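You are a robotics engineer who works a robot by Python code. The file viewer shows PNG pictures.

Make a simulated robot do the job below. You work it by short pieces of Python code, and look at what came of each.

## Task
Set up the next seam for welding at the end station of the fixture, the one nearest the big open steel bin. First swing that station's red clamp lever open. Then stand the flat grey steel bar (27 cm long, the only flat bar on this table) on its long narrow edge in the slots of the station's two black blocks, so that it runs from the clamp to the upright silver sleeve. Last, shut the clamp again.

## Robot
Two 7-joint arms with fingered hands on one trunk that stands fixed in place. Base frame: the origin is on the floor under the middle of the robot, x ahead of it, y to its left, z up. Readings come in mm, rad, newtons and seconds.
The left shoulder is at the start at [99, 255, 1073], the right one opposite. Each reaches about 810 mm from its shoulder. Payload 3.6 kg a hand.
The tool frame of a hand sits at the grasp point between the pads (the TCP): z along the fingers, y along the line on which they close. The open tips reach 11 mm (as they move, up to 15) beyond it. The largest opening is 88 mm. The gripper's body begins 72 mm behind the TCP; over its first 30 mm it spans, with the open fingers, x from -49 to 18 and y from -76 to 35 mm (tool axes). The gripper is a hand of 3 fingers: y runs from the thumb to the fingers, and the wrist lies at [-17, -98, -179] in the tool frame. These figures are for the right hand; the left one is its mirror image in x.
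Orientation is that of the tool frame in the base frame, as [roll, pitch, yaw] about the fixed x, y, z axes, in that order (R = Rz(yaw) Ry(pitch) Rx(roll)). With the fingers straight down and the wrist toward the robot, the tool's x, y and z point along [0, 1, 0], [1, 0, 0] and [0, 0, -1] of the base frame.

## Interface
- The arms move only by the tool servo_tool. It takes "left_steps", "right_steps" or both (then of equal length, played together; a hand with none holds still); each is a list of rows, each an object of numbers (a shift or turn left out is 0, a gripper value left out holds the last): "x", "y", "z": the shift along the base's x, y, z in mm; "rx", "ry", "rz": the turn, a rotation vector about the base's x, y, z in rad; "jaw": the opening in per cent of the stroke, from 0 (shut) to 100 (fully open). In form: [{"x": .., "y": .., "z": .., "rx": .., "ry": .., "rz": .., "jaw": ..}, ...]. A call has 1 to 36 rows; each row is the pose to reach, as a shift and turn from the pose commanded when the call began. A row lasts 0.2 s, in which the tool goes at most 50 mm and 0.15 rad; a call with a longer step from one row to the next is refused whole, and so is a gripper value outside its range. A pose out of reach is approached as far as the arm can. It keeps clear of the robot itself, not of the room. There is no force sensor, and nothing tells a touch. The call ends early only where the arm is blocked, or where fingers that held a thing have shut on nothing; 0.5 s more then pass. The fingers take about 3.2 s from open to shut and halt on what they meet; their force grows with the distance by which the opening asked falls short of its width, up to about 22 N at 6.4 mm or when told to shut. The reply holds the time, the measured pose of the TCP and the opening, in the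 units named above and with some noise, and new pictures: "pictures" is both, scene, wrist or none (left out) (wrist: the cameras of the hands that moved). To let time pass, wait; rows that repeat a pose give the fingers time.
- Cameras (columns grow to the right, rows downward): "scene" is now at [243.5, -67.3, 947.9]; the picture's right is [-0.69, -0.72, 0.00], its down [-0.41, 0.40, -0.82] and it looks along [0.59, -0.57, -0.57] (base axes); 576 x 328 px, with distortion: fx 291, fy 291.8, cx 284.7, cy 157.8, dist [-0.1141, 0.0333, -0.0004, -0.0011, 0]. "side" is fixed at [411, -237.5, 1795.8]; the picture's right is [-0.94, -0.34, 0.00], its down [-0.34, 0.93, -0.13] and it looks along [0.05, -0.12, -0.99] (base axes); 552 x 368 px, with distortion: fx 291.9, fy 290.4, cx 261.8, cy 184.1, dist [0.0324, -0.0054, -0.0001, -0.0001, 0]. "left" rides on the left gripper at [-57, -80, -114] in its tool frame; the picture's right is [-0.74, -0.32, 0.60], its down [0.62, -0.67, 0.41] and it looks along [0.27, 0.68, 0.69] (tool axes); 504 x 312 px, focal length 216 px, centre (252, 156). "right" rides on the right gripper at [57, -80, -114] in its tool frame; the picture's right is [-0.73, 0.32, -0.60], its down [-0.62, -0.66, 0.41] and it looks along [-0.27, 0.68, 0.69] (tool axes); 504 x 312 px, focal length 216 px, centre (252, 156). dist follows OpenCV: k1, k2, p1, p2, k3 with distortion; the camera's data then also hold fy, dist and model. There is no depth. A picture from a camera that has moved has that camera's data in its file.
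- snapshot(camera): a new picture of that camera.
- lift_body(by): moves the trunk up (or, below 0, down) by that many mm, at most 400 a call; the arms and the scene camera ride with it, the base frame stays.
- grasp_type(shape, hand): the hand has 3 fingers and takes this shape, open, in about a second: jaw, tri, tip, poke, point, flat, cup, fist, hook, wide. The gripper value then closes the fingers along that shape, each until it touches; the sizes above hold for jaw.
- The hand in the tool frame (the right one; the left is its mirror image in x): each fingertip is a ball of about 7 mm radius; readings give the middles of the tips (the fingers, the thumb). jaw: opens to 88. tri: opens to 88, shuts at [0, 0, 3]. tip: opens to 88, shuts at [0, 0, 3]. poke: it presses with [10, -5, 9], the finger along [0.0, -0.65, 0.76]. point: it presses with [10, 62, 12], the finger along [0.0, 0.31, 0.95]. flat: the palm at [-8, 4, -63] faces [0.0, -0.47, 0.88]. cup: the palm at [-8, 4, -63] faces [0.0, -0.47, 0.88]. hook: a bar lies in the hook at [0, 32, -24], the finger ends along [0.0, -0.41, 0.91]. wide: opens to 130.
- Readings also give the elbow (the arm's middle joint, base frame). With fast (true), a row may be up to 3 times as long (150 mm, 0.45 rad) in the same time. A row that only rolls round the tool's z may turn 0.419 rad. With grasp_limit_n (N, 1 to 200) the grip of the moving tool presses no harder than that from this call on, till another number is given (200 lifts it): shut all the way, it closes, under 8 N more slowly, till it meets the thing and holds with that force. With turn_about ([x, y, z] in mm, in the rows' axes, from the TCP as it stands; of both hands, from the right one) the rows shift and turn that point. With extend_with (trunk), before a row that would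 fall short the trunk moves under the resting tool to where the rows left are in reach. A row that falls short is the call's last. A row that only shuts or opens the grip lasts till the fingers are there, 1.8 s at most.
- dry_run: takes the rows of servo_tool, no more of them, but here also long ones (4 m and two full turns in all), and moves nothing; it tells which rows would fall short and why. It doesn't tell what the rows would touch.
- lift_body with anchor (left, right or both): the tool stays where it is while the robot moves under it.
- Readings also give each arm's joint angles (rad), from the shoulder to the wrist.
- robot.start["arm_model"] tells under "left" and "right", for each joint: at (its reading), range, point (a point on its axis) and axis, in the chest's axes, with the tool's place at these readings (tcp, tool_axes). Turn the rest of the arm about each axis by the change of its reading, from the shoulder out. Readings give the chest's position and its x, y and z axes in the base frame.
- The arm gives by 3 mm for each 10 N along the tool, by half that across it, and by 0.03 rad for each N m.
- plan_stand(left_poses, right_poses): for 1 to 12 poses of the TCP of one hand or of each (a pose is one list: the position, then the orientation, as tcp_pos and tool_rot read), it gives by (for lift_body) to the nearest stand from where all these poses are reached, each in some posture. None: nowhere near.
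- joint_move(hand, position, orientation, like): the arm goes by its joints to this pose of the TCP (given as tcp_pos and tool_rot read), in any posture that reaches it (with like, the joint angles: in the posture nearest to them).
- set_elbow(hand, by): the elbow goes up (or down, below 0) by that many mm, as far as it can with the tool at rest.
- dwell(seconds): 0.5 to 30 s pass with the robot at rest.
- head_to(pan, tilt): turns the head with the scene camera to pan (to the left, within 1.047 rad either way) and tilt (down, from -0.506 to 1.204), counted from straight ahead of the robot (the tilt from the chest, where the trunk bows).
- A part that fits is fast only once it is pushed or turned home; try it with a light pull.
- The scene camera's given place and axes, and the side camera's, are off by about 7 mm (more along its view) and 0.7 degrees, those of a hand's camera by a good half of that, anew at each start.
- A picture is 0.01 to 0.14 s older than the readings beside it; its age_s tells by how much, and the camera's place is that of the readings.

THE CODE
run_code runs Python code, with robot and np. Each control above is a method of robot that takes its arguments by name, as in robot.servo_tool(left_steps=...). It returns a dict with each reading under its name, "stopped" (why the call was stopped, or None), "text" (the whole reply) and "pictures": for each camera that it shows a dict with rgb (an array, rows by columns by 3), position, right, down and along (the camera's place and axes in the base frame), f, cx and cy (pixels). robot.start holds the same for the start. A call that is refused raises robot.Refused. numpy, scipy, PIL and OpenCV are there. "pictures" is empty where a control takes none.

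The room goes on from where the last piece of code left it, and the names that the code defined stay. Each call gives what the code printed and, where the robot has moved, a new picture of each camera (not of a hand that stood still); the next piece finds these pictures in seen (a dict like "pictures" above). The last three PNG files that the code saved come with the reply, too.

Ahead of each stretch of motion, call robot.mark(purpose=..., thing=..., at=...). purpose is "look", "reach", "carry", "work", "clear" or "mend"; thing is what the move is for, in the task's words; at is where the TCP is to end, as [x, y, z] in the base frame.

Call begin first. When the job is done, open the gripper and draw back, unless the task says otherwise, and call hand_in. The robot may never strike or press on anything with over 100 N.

Request:
begin()

```text
The code runs in /workdir/runs/start0.
clock: 0.0
left_tcp_pos: [472.3, -60.5, 1184.2]
left_tool_rot: [-3.141, 0.001, 1.57]
left_gripper_width: 87.8
left_shape: jaw
left_fingertips: [[-9.9, 50.9, 3.1], [10.3, 50.9, 3.8], [0.4, -51.2, 0.5]]
left_joint angles: [2.229, -0.068, -1.082, 1.391, 1.26, -2.016, 1.339]
left_elbow: [372.9, 206.9, 1221.0]
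right_tcp_pos: [315.0, -472.0, 1064.5]
right_tool_rot: [-3.14, -0.001, 1.569]
right_gripper_width: 87.8
right_shape: jaw
right_fingertips: [[9.9, 51.0, 2.6], [-9.9, 51.1, 2.5], [0.1, -51.2, 1.2]]
right_joint angles: [-0.082, 1.232, 1.344, 2.251, 1.653, -1.991, 0.382]
right_elbow: [81.2, -560.4, 999.7]
trunk travel left (down, up): [-218.0, 539.0]
chest position: [81.8, -1.8, 1075.2]
chest axes: [[0.9782, -0.0001, -0.2078], [0.0004, 1.0, 0.0016], [0.2078, -0.0016, 0.9782]]
head pan, tilt: [-0.766, 0.609]
at 0 s; pictures: scene, right, left, side
```

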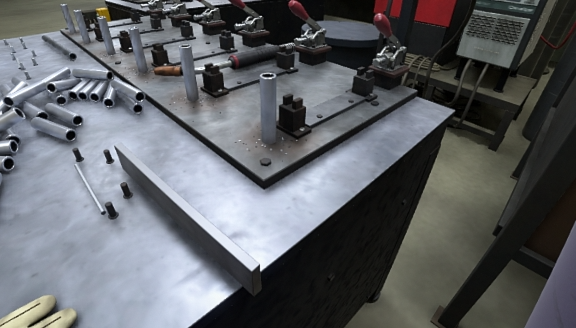

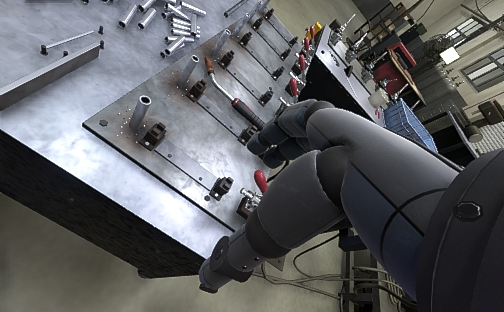

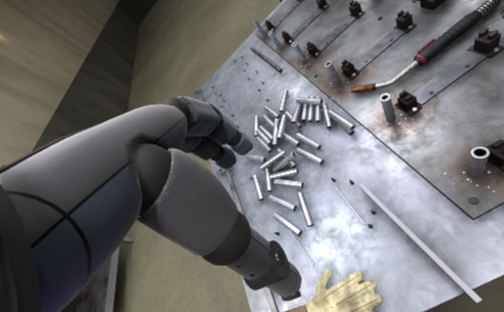

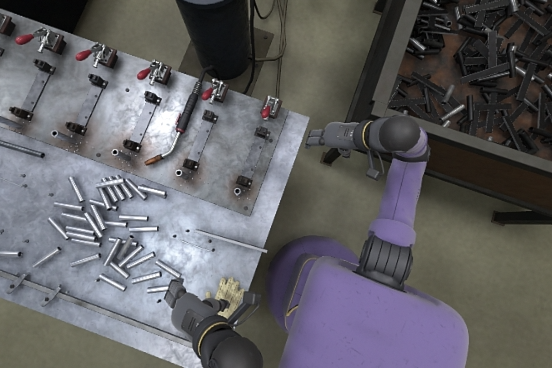

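```python
import cv2, json
from PIL import Image
print(robot.start.keys())
for k,v in robot.start.items():
    if k not in('pictures',): print(k, v)
for k,p in robot.start['pictures'].items():
    print(k,{a:b for a,b in p.items() if a!='rgb'})
def up(p,box=None,s=3,name='a.png'):
    im=p['rgb'] if isinstance(p,dict) else p
    if box: im=im[box[1]:box[3],box[0]:box[2]]
    im=cv2.resize(im,None,fx=s,fy=s,interpolation=cv2.INTER_CUBIC)
    Image.fromarray(im).save(name)
P0=robot.start['pictures']
up(P0['scene'],name='a.png');up(P0['side'],name='b.png');up(P0['right'],name='c.png')
```

```text
dict_keys(['stopped', 'text', 'clock', 'left_tcp_pos', 'left_tool_rot', 'left_gripper_width', 'left_shape', 'left_fingertips', 'left_joint angles', 'left_elbow', 'right_tcp_pos', 'right_tool_rot', 'right_gripper_width', 'right_shape', 'right_fingertips', 'right_joint angles', 'right_elbow', 'trunk travel left (down, up)', 'chest position', 'chest axes', 'head pan, tilt', 'pictures', 'arm_model'])
stopped None
text clock: 0.0
left_tcp_pos: [472.3, -60.5, 1184.2]
left_tool_rot: [-3.141, 0.001, 1.57]
left_gripper_width: 87.8
left_shape: jaw
left_fingertips: [[-9.9, 50.9, 3.1], [10.3, 50.9, 3.8], [0.4, -51.2, 0.5]]
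left_joint angles: [2.229, -0.068, -1.082, 1.391, 1.26, -2.016, 1.339]
left_elbow: [372.9, 206.9, 1221.0]
right_tcp_pos: [315.0, -472.0, 1064.5]
right_tool_rot: [-3.14, -0.001, 1.569]
right_gripper_width: 87.8
right_shape: jaw
right_fingertips: [[9.9, 51.0, 2.6], [-9.9, 51.1, 2.5], [0.1, -51.2, 1.2]]
right_joint angles: [-0.082, 1.232, 1.344, 2.251, 1.653, -1.991, 0.382]
right_elbow: [81.2, -560.4, 999.7]
trunk travel left (down, up): [-218.0, 539.0]
chest position: [81.8, -1.8, 1075.2]
chest axes: [[0.9782, -0.0001, -0.2078], [0.0004, 1.0, 0.0016], [0.2078, -0.0016, 0.9782]]
head pan, tilt: [-0.766, 0.609]
clock 0.0
left_tcp_pos [472.3, -60.5, 1184.2]
left_tool_rot [-3.141, 0.001, 1.57]
left_gripper_width 87.8
left_shape jaw
left_fingertips [[-9.9, 50.9, 3.1], [10.3, 50.9, 3.8], [0.4, -51.2, 0.5]]
left_joint angles [2.229, -0.068, -1.082, 1.391, 1.26, -2.016, 1.339]
left_elbow [372.9, 206.9, 1221.0]
right_tcp_pos [315.0, -472.0, 1064.5]
right_tool_rot [-3.14, -0.001, 1.569]
right_gripper_width 87.8
right_shape jaw
right_fingertips [[9.9, 51.0, 2.6], [-9.9, 51.1, 2.5], [0.1, -51.2, 1.2]]
right_joint angles [-0.082, 1.232, 1.344, 2.251, 1.653, -1.991, 0.382]
right_elbow [81.2, -560.4, 999.7]
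trunk travel left (down, up) [-218.0, 539.0]
chest position [81.8, -1.8, 1075.2]
chest axes [[0.9782, -0.0001, -0.2078], [0.0004, 1.0, 0.0016], [0.2078, -0.0016, 0.9782]]
head pan, tilt [-0.766, 0.609]
arm_model {'left': {'at': [2.22896, -0.06737, -1.08158, 1.3912, 1.26083, -2.01516, 1.33849], 'range': [[-1.15192, 2.96706], [-0.40143, 2.56563], [-2.56563, 2.56563], [0.03491, 2.51327], [-2.86234, 2.86234], [-2.00713, 2.00713], [-3.00197, 3.00197]], 'point': [[16.5, 188.3, 0.1], [16.5, 256.3, 0.0], [90.2, 250.1, 57.3], [252.4, 209.9, 201.0], [259.2, 131.6, 257.3], [222.1, -40.3, 343.5], [263.6, -40.4, 307.5]], 'axis': [[-0.0003, -1.0, 0.0016], [-0.6142, 0.0014, 0.7892], [-0.7874, 0.0667, -0.6129], [0.517, -0.4701, -0.7153], [0.1897, 0.8778, -0.4398], [-0.6372, -0.2307, -0.7353], [-0.756, 0.0017, 0.6546]], 'slides': [False, False, False, False, False, False, False], 'tcp': [355.2, -57.4, 189.1], 'tool_axes': [[0.0009, 1.0, -0.0015], [0.9777, -0.0006, 0.2098], [0.2098, -0.0016, -0.9777]]}, 'right': {'at': [-0.08133, 1.23185, 1.34408, 2.25182, 1.65335, -1.99125, 0.38205], 'range': [[-1.15192, 2.96706], [-0.40143, 2.56563], [-2.56563, 2.56563], [0.03491, 2.51327], [-2.86234, 2.86234], [-2.00713, 2.00713], [-3.00197, 3.00197]], 'point': [[16.3, -184.9, 0.7], [16.3, -252.9, 0.8], [13.9, -341.2, -30.1], [16.8, -556.7, -76.0], [44.3, -552.4, 16.6], [92.5, -485.1, 194.1], [134.1, -485.2, 158.1]], 'axis': [[-0.0003, -1.0, 0.0016], [-0.9969, 0.0005, 0.0781], [-0.0263, -0.9436, -0.3299], [-0.9549, -0.0739, 0.2875], [0.2463, 0.3435, 0.9063], [0.244, -0.9269, 0.2851], [0.7558, -0.0024, -0.6548]], 'slides': [False, False, False, False, False, False, False], 'tcp': [225.7, -468.9, 39.6], 'tool_axes': [[0.0002, 1.0, -0.0035], [0.9778, 0.0006, 0.2096], [0.2096, -0.0035, -0.9778]]}}
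scene {'position': array([243.5, -67.3, 947.9]), 'right': array([-0.6936, -0.7203,  0.0011]), 'down': array([-0.4147,  0.3981, -0.8183]), 'along': array([ 0.589 , -0.568 , -0.5748]), 'f': 291.0, 'cx': 284.7, 'cy': 157.8, 'fy': 291.8, 'dist': array([-0.1141,  0.0333, -0.0004, -0.0011,  0.    ]), 'model': 'radial', 'age_s': 0.032}
right {'position': array([ 233.4, -414.4, 1179.3]), 'right': array([ 0.3192, -0.7345,  0.5987]), 'down': array([-0.6648, -0.6238, -0.4109]), 'along': array([ 0.6754, -0.2668, -0.6875]), 'f': 216.0, 'cx': 252.0, 'cy': 156.0, 'age_s': 0.04}
left {'position': array([ 393.5, -119.9, 1299.7]), 'right': array([-0.3208, -0.733 , -0.5998]), 'down': array([-0.6645,  0.6255, -0.409 ]), 'along': array([ 0.6748,  0.2673, -0.6878]), 'f': 216.0, 'cx': 252.0, 'cy': 156.0, 'age_s': 0.022}
side {'position': array([ 411. , -237.5, 1795.8]), 'right': array([-0.9393, -0.343 ,  0.    ]), 'down': array([-0.34  ,  0.9311, -0.1323]), 'along': array([ 0.0454, -0.1243, -0.9912]), 'f': 291.9, 'cx': 261.8, 'cy': 184.1, 'fy': 290.4, 'dist': array([ 0.0324, -0.0054, -0.0001, -0.0001,  0.    ]), 'model': 'radial', 'age_s': 0.032}
at 0 s; pictures: a.png, b.png, c.png
```

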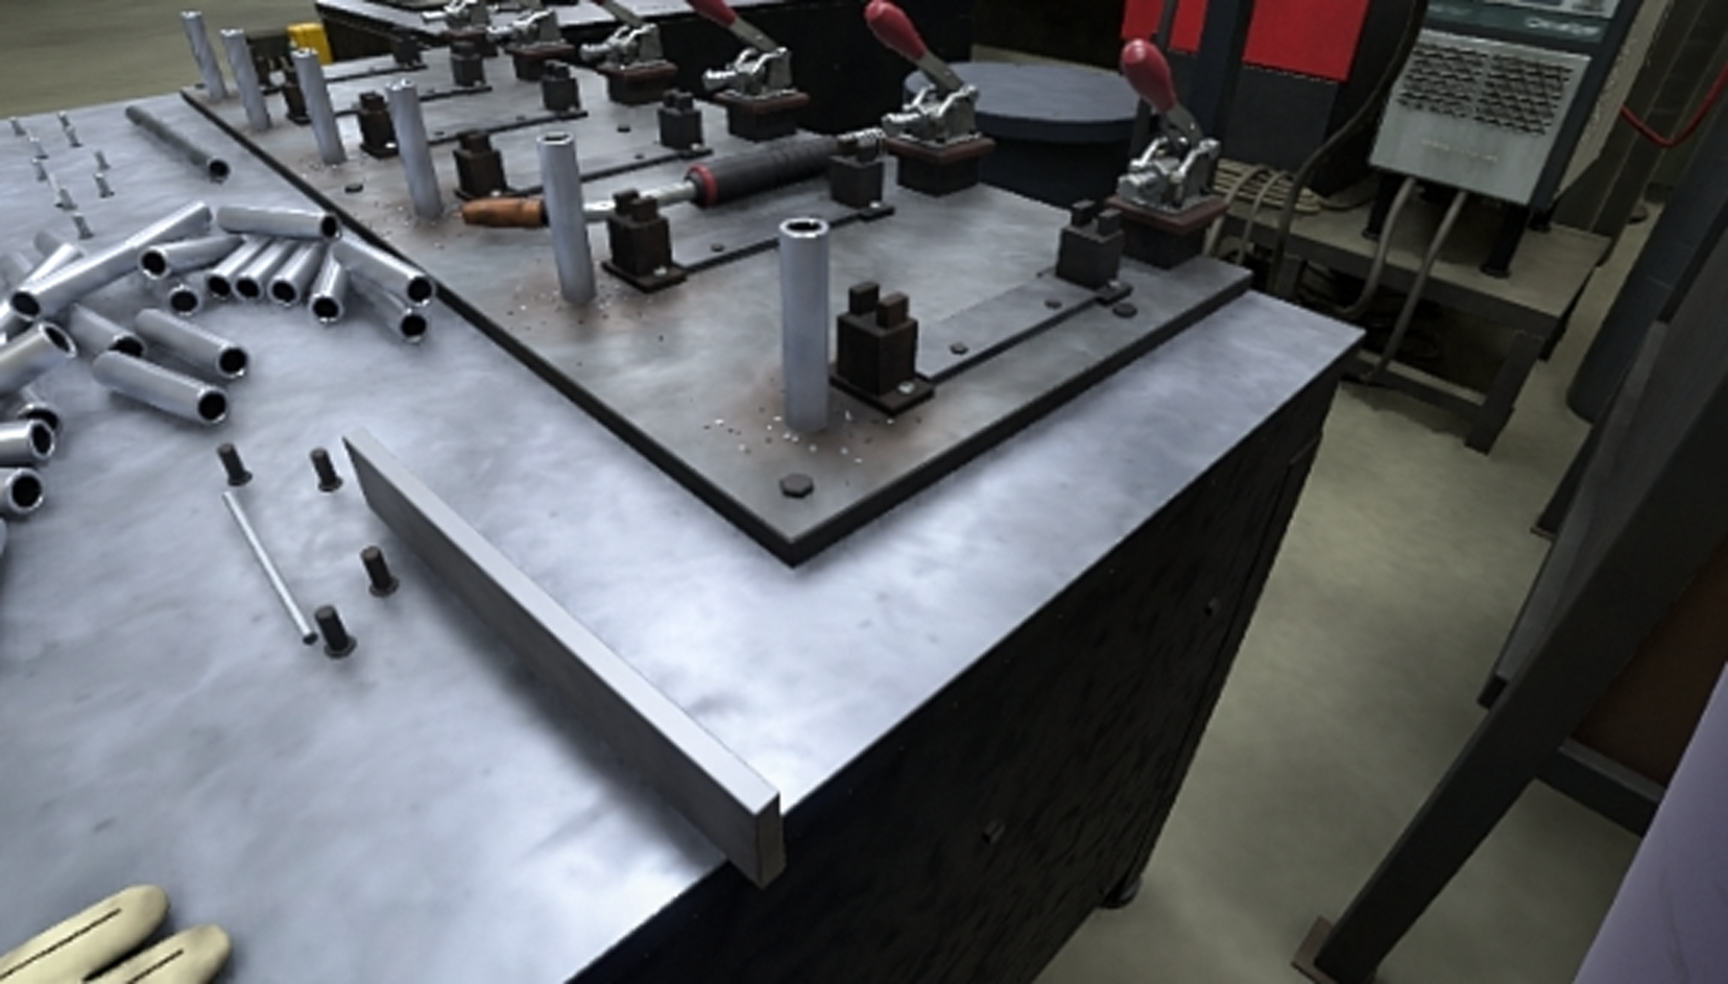

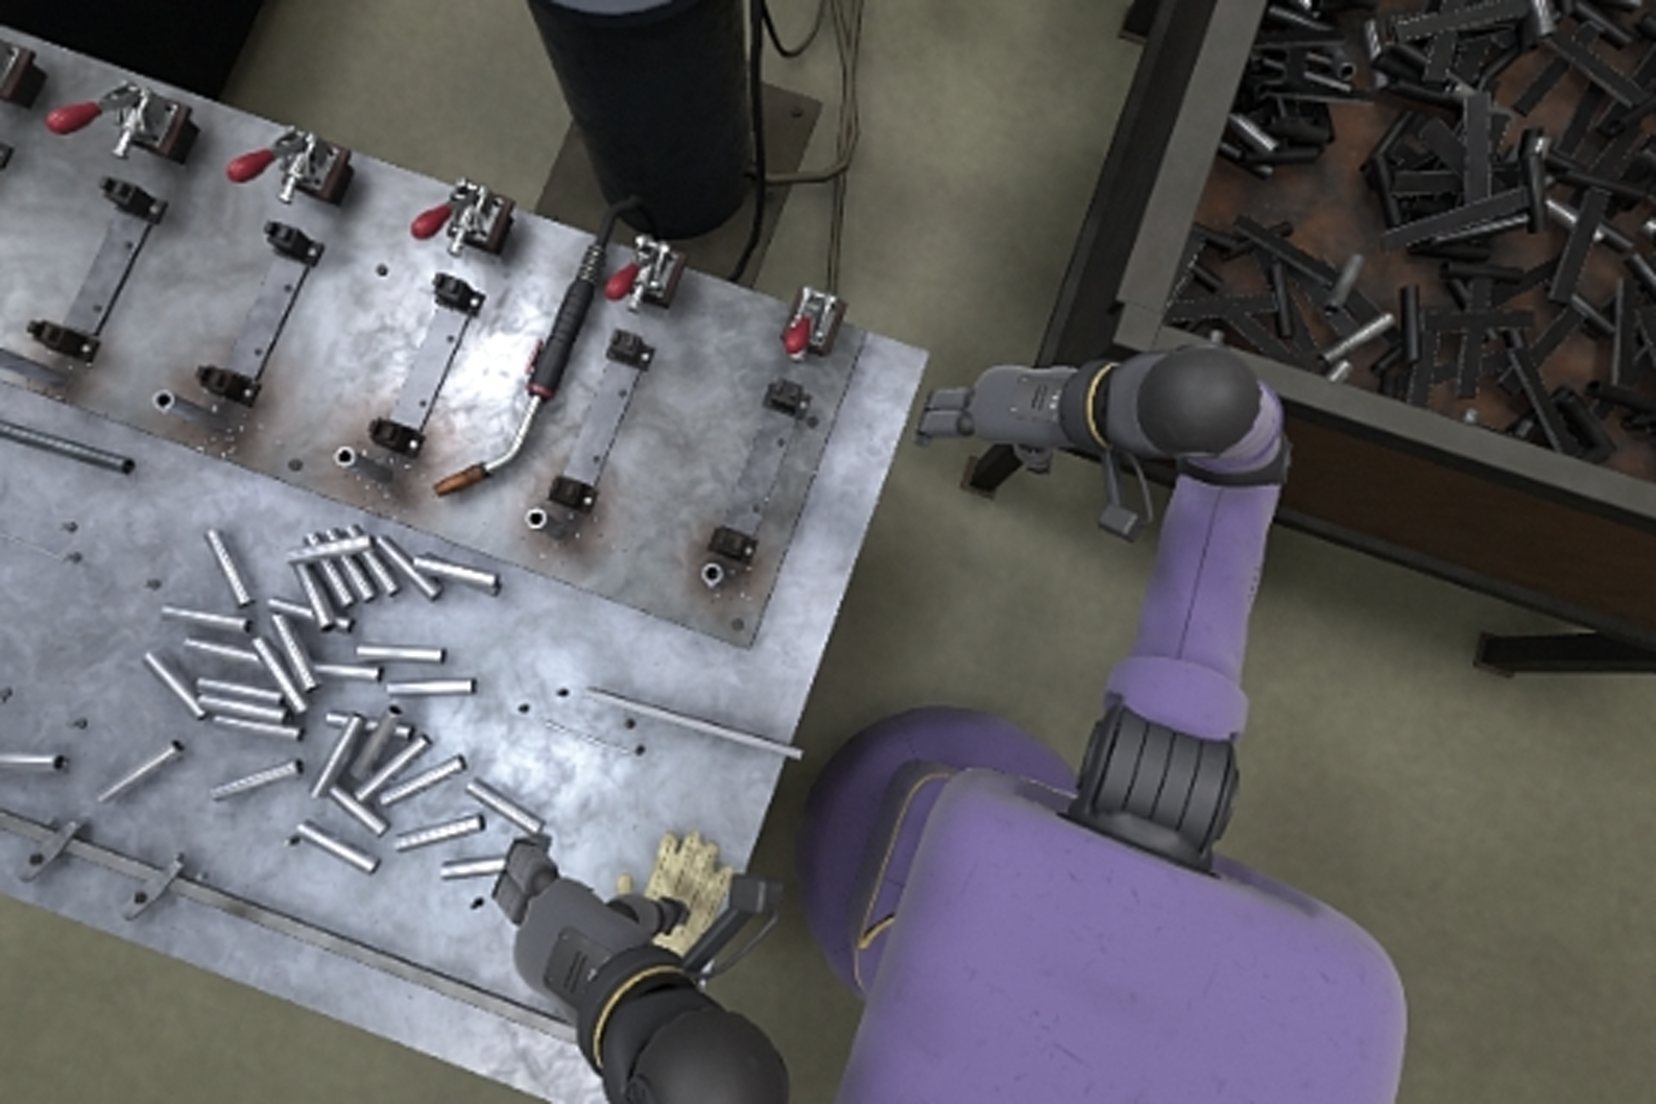

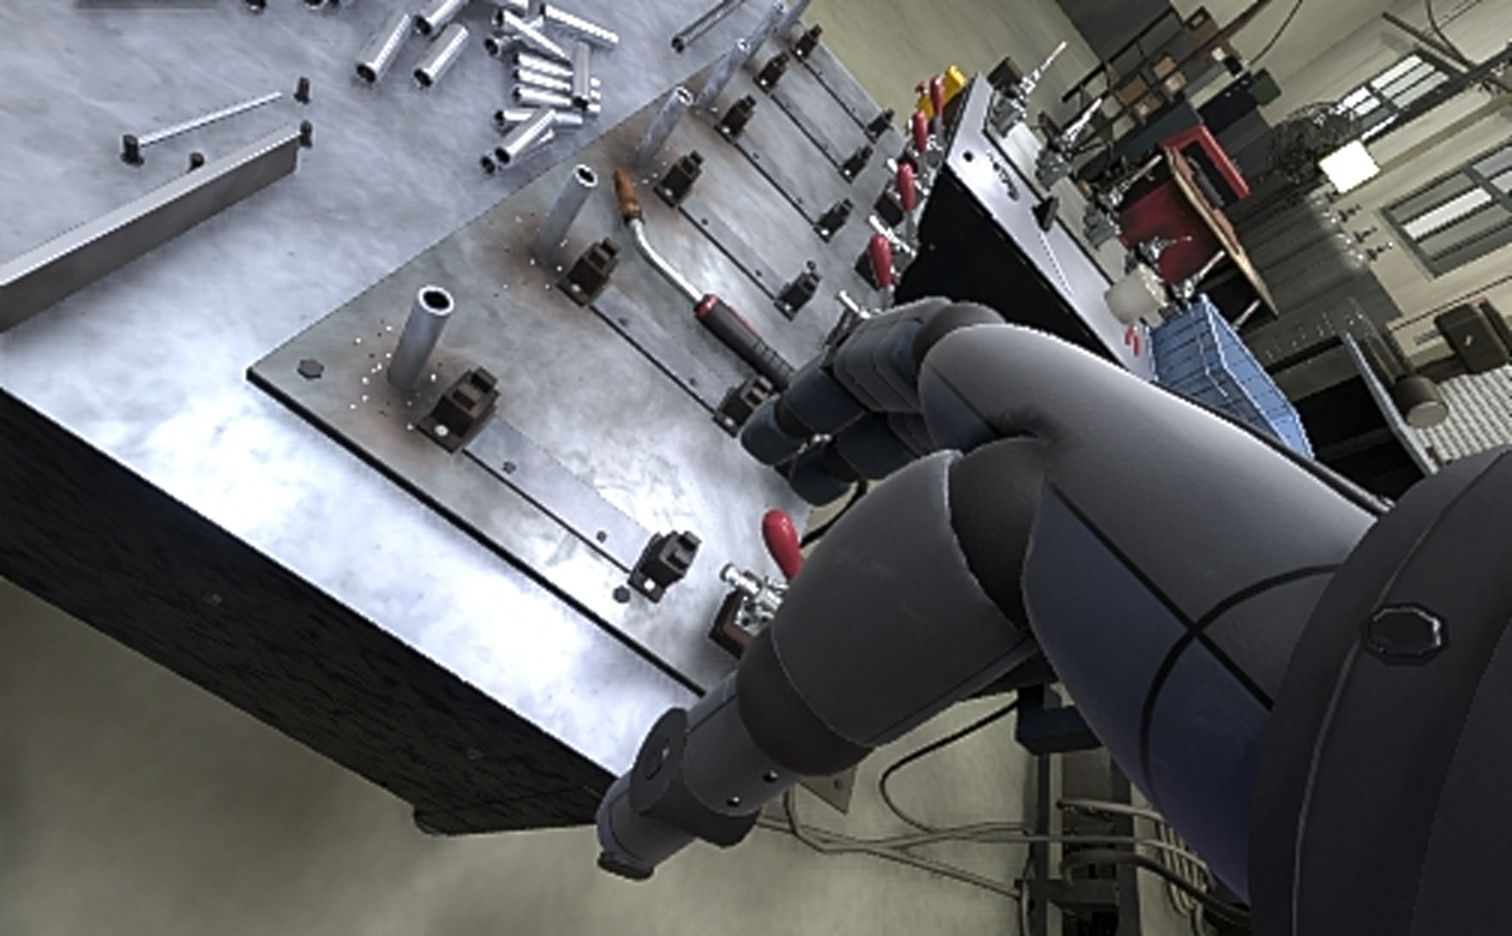

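```python
from scipy.spatial.transform import Rotation as Rot
from scipy.optimize import least_squares
def snap(cam,n=4):
    ps=[robot.snapshot(camera=cam)['pictures'][cam] for _ in range(n)]
    p=dict(ps[-1]); p['rgb']=np.mean([q['rgb'].astype(float) for q in ps],0).round().astype(np.uint8)
    for k in('position','right','down','along'): p[k]=np.mean([q[k] for q in ps],0)
    return p
def Kd(p):
    K=np.array([[p['f'],0,p['cx']],[0,p.get('fy',p['f']),p['cy']],[0,0,1.]])
    return K,np.array(p.get('dist',np.zeros(5)),float)
def Rc(p):
    R=np.array([p['right'],p['down'],p['along']],float); U,_,V=np.linalg.svd(R); return U@V
def ray(p,uv):
    K,d=Kd(p)
    xy=cv2.undistortPointsIter(np.array([[uv]],float),K,d,None,None,(cv2.TERM_CRITERIA_COUNT|cv2.TERM_CRITERIA_EPS,100,1e-9))[0,0]
    v=Rc(p).T@np.array([xy[0],xy[1],1]); return np.array(p['position'],float),v/np.linalg.norm(v)
def proj(p,X):
    X=np.atleast_2d(np.array(X,float)); K,d=Kd(p)
    Xc=(X-p['position'])@Rc(p).T
    return cv2.projectPoints(Xc,np.zeros(3),np.zeros(3),K,d)[0][:,0]
def onz(p,uv,z):
    o,v=ray(p,uv); return o+v*(z-o[2])/v[2]
def tri(obs):
    A=np.zeros((3,3));b=np.zeros(3)
    for p,uv in obs:
        o,v=ray(p,uv);M=np.eye(3)-np.outer(v,v);A+=M;b+=M@o
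    X=np.linalg.solve(A,b)
    return X,[ (proj(p,X)[0]-uv).round(1) for p,uv in obs]
def crop(p,box,s,name,step=10,pts=None):
    im=p['rgb'][box[1]:box[3],box[0]:box[2]]
    im=cv2.resize(im,None,fx=s,fy=s,interpolation=cv2.INTER_CUBIC).copy()
    g=p.get('gamma',0.75)
    im=(255*(im/255.)**g).astype(np.uint8)
    for u in range((box[0]+step-1)//step*step,box[2],step):
        x=int((u-box[0]+.5)*s); cv2.line(im,(x,0),(x,8),(255,255,0),1); cv2.putText(im,str(u),(x-12,20),0,0.4,(255,255,0),1)
        for v in range((box[1]+step-1)//step*step,box[3],step):
            y=int((v-box[1]+.5)*s); cv2.circle(im,(x,y),1,(255,255,0),-1)
    for v in range((box[1]+step-1)//step*step,box[3],step):
        y=int((v-box[1]+.5)*s); cv2.line(im,(0,y),(8,y),(255,255,0),1); cv2.putText(im,str(v),(10,y+4),0,0.4,(255,255,0),1)
    if pts is not None:
        for uv in proj(p,pts):
            if abs(uv).max()<3000: cv2.drawMarker(im,(int((uv[0]-box[0]+.5)*s),int((uv[1]-box[1]+.5)*s)),(0,255,0),0,7,1)
    Image.fromarray(im).save(name)
S={c:snap(c) for c in('scene','side','left','right')}
print(robot.snapshot(camera='side').get('clock'))
crop(S['scene'],(335,0,435,110),10,'a.png')
crop(S['side'],(195,70,305,215),8,'b.png')
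crop(S['scene'],(225,0,335,80),10,'c.png')
```

```text
None
at 0 s; pictures: a.png, b.png, c.png
```

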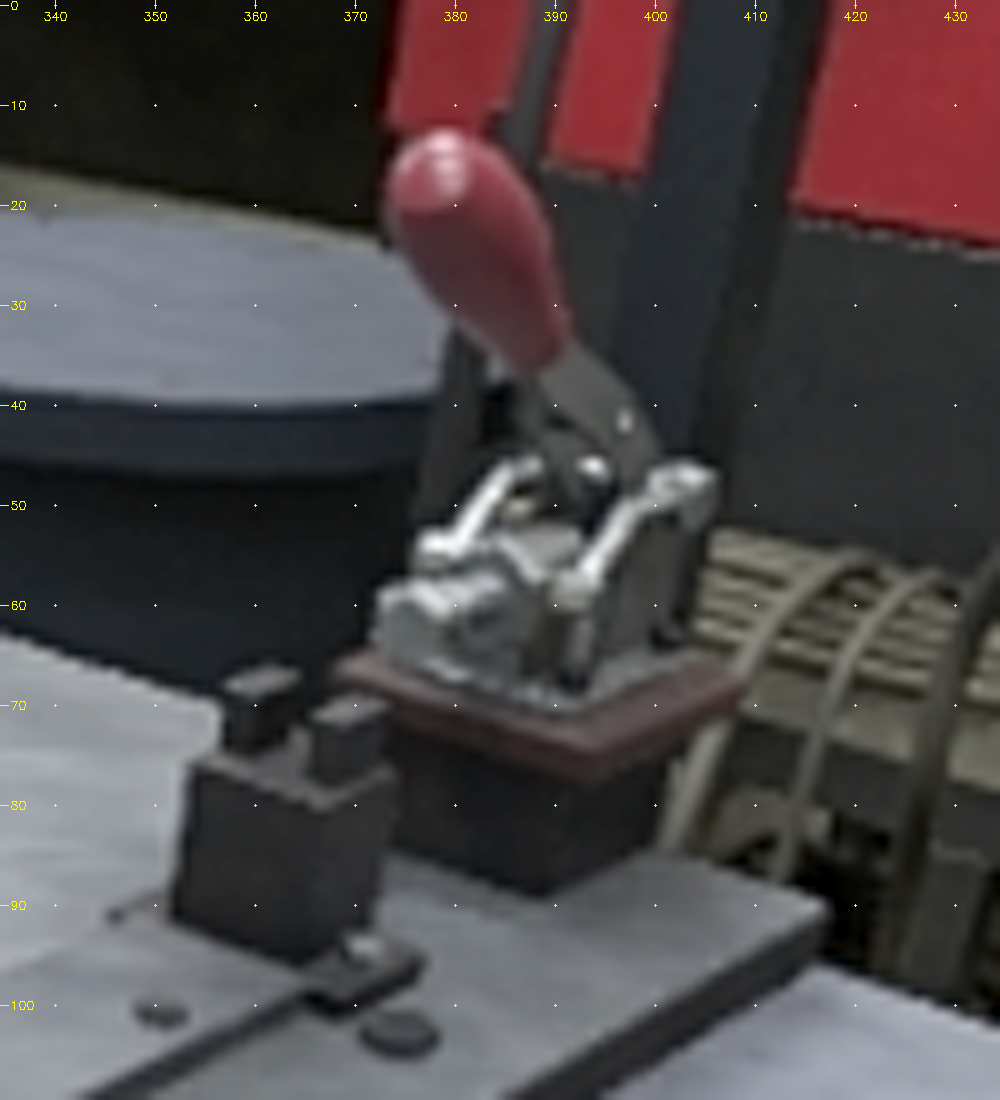

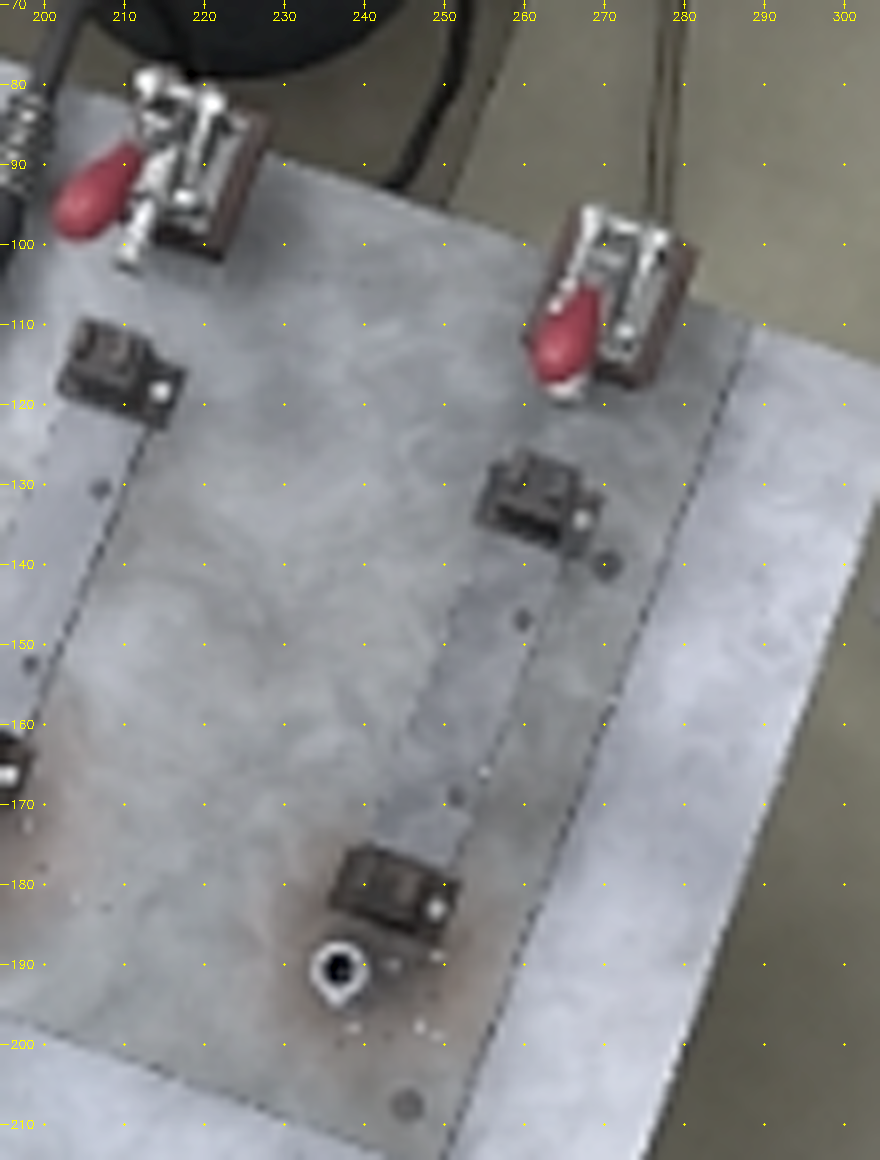

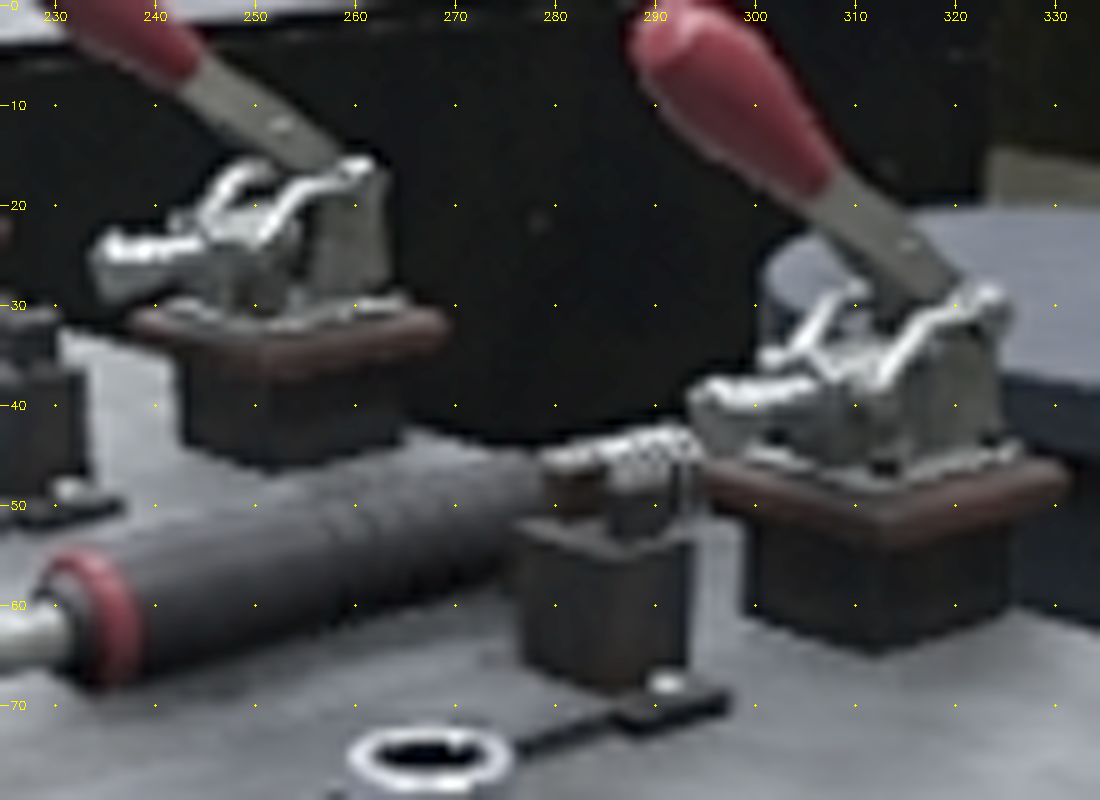

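```python
crop(S['scene'],(230,60,360,200),8,'a.png')
crop(S['right'],(70,85,190,175),10,'b.png')
crop(S['right'],(185,150,285,240),10,'c.png')
```

```text
at 0 s; pictures: a.png, b.png, c.png
```

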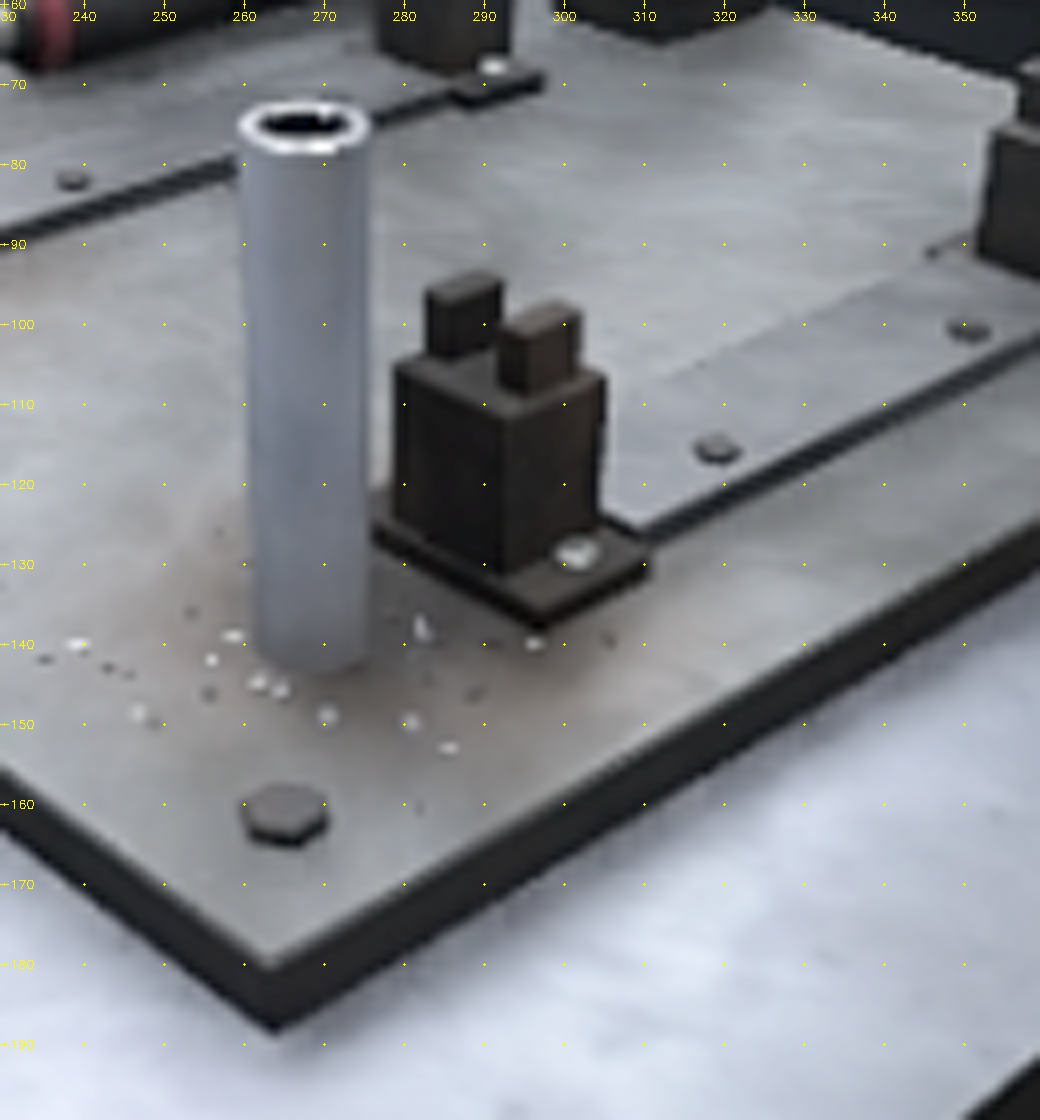

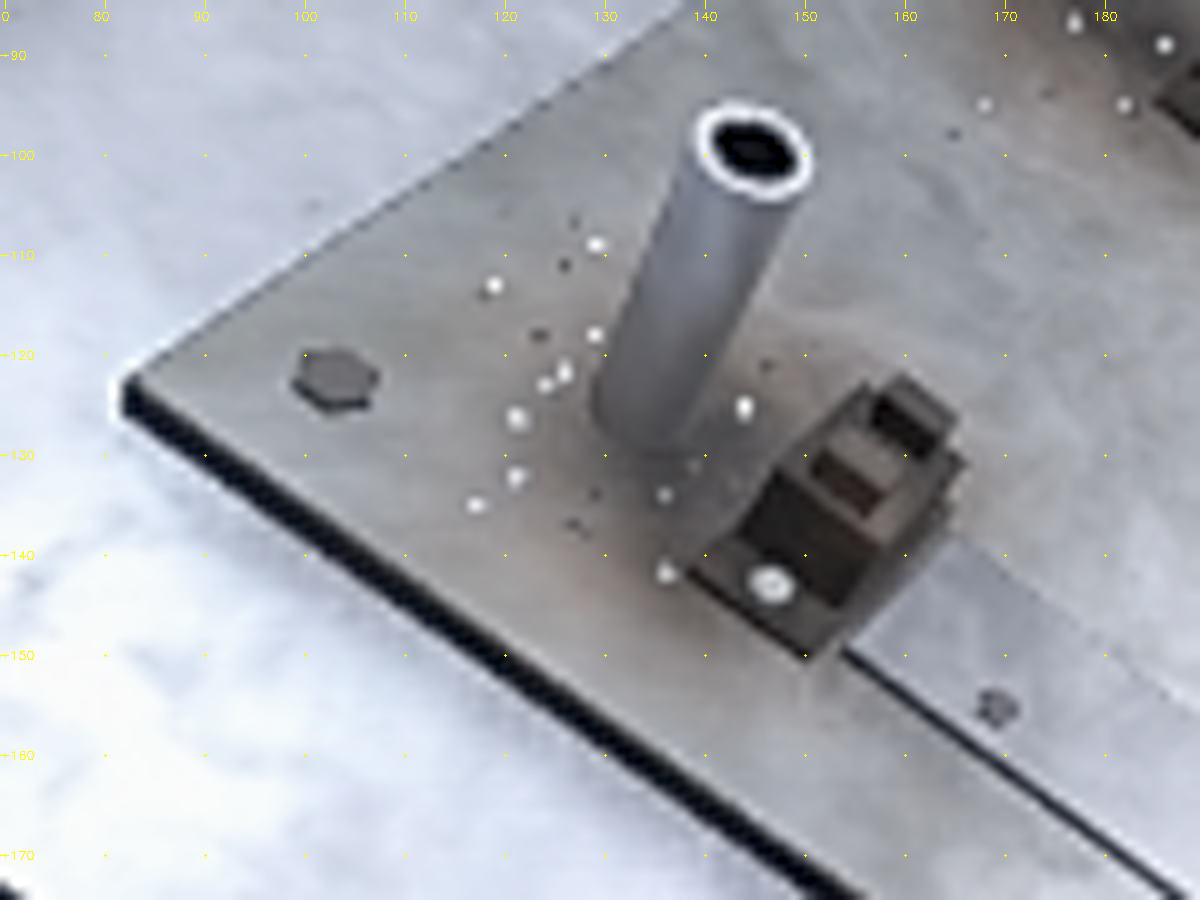

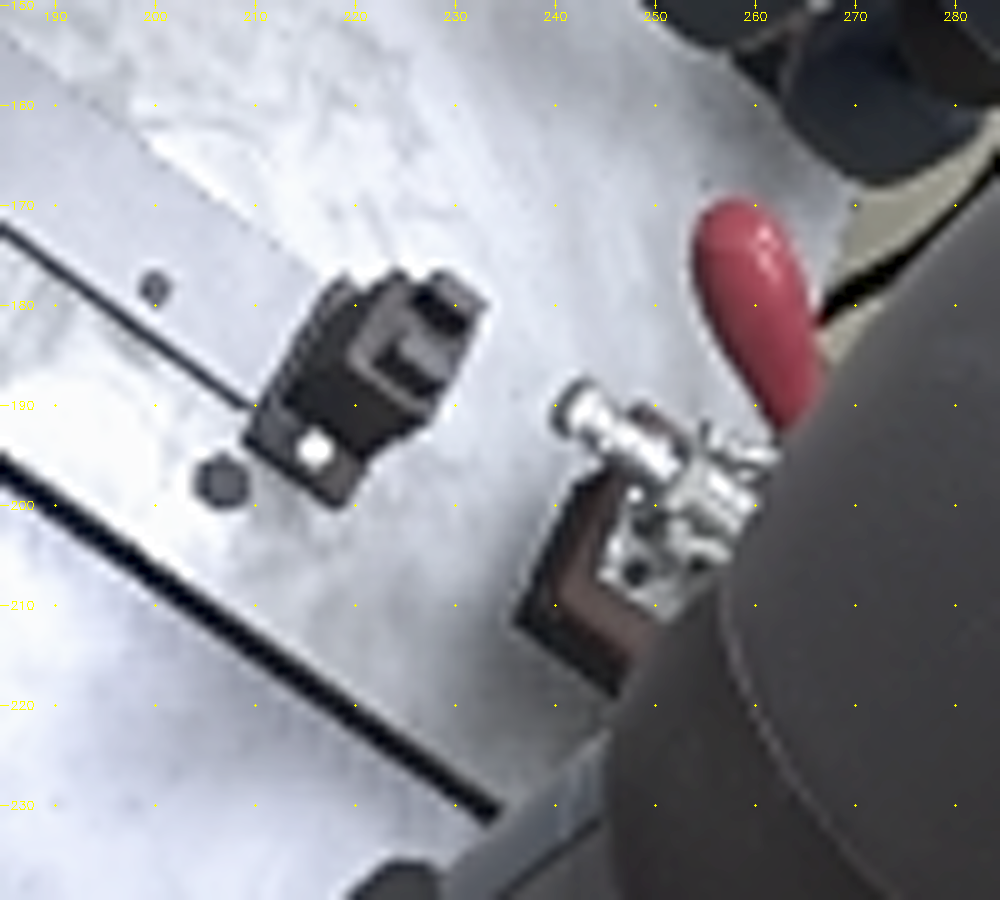

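```python
crop(S['scene'],(60,130,280,305),6,'a.png')
crop(S['side'],(160,195,290,275),9,'b.png')
crop(S['left'],(320,80,504,312),5,'c.png')
```

```text
at 0 s; pictures: a.png, b.png, c.png
```

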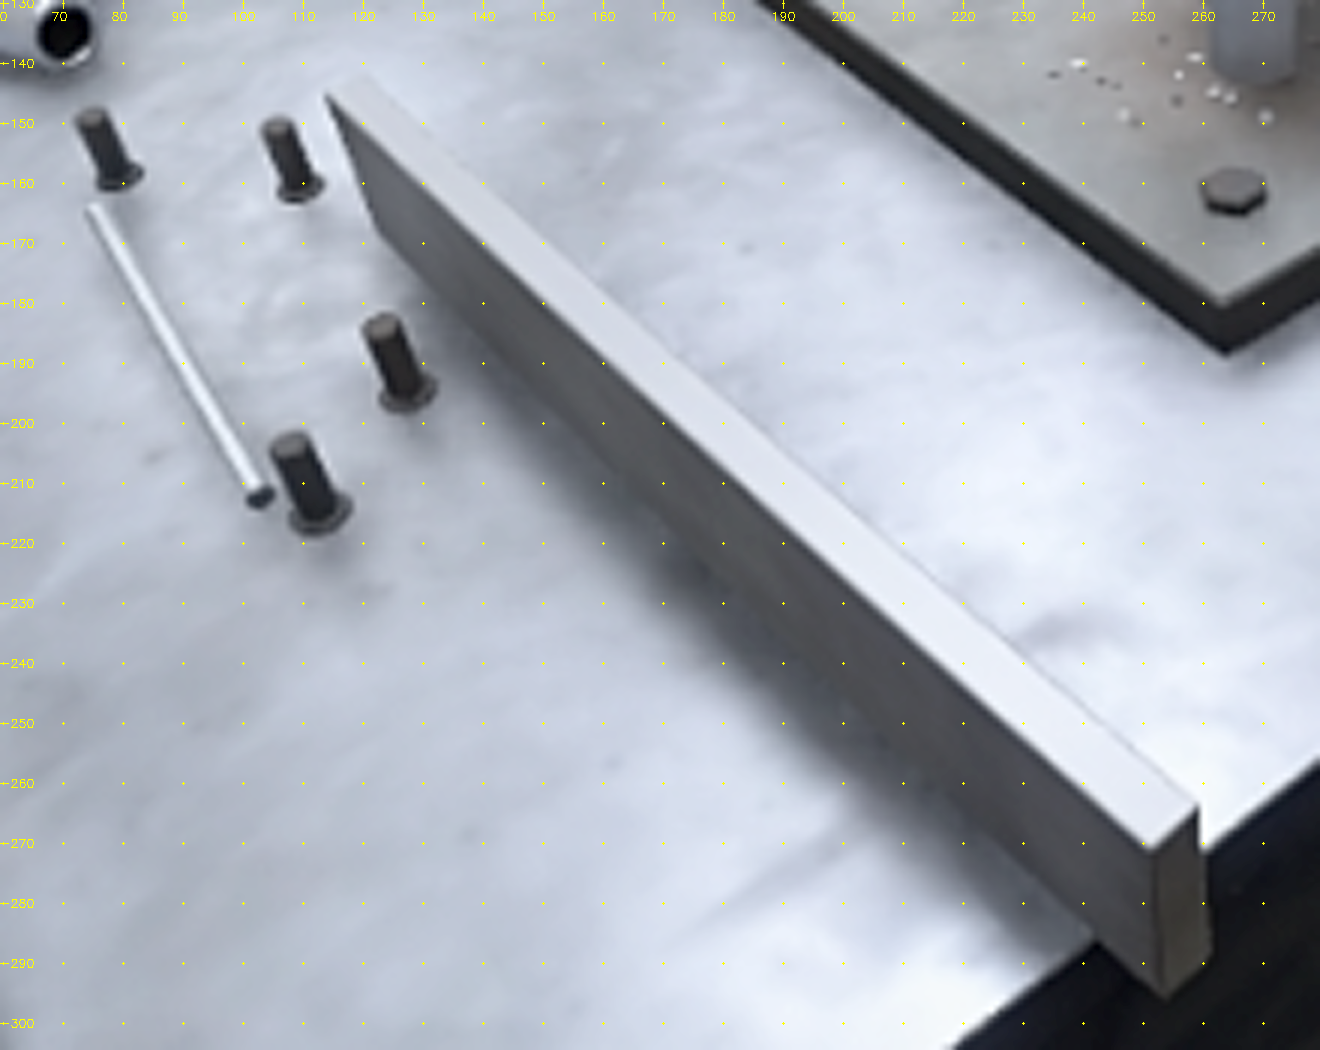

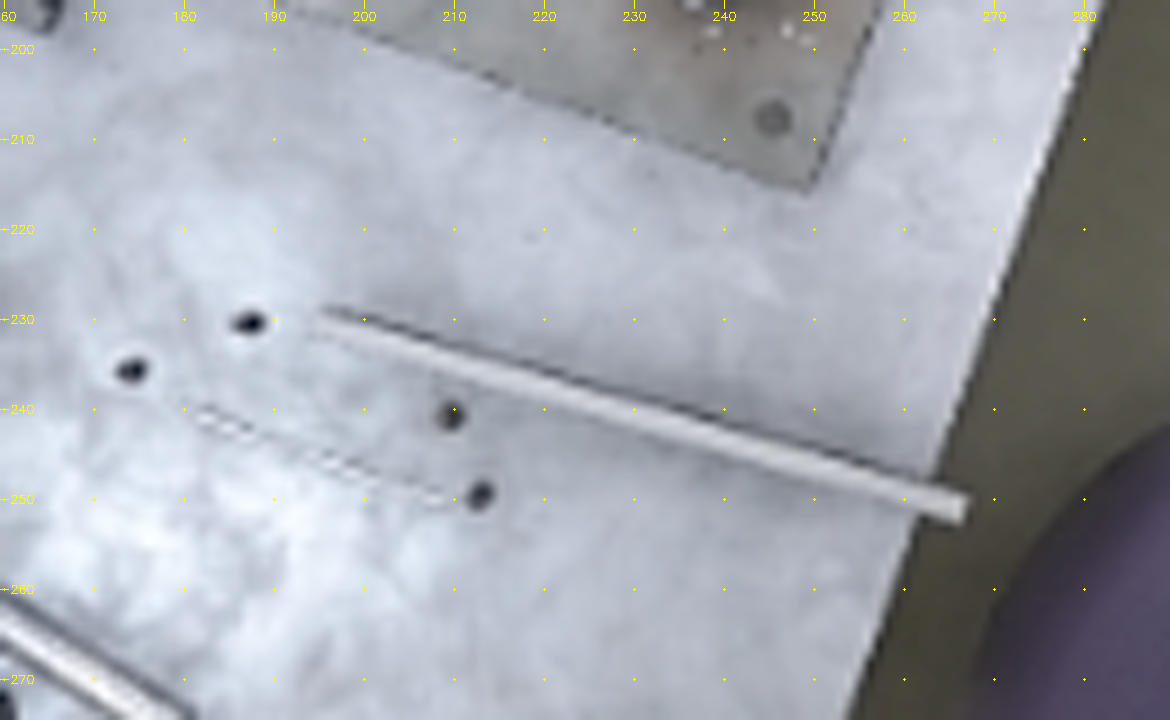

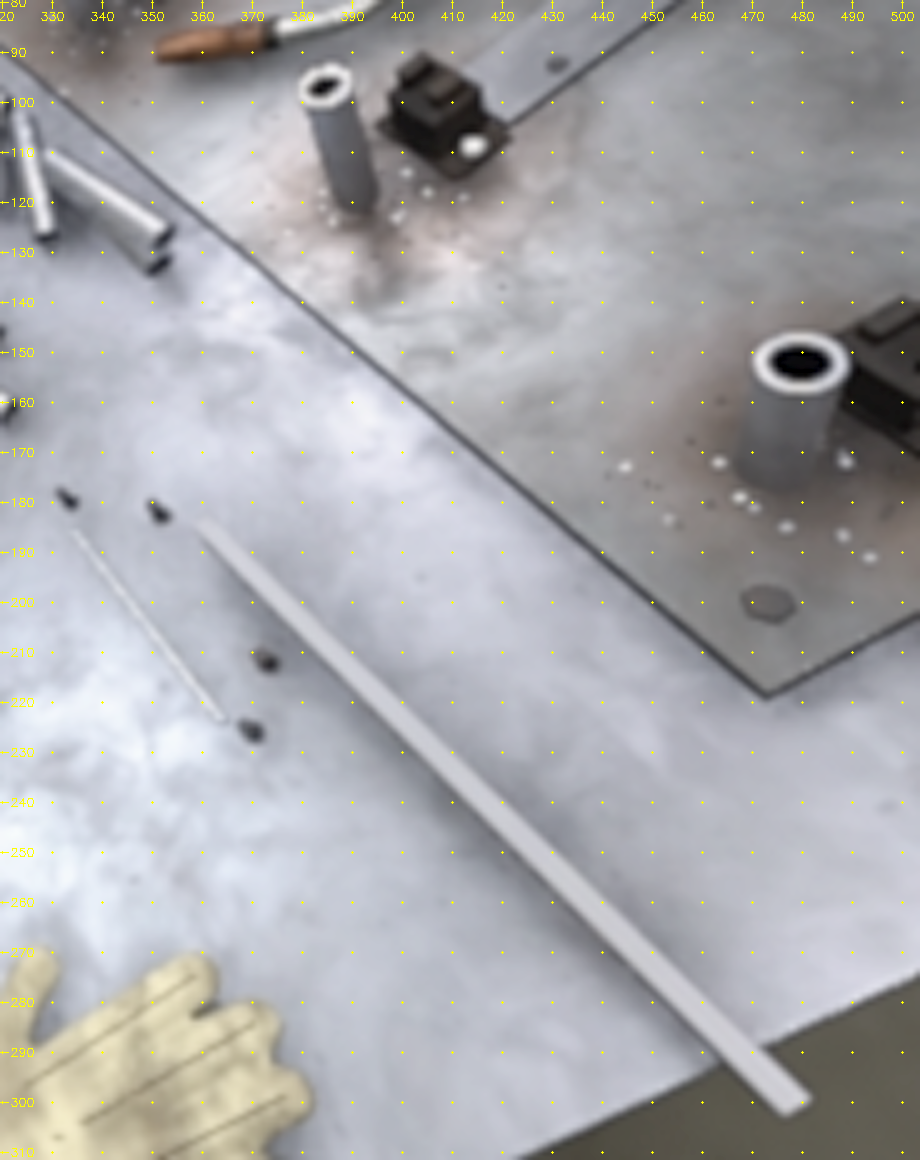

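```python
crop(S['right'],(0,10,130,130),9,'a.png')
crop(S['right'],(160,0,300,150),8,'b.png')
crop(S['side'],(40,70,220,190),7,'c.png')
```

```text
at 0 s; pictures: a.png, b.png, c.png
```

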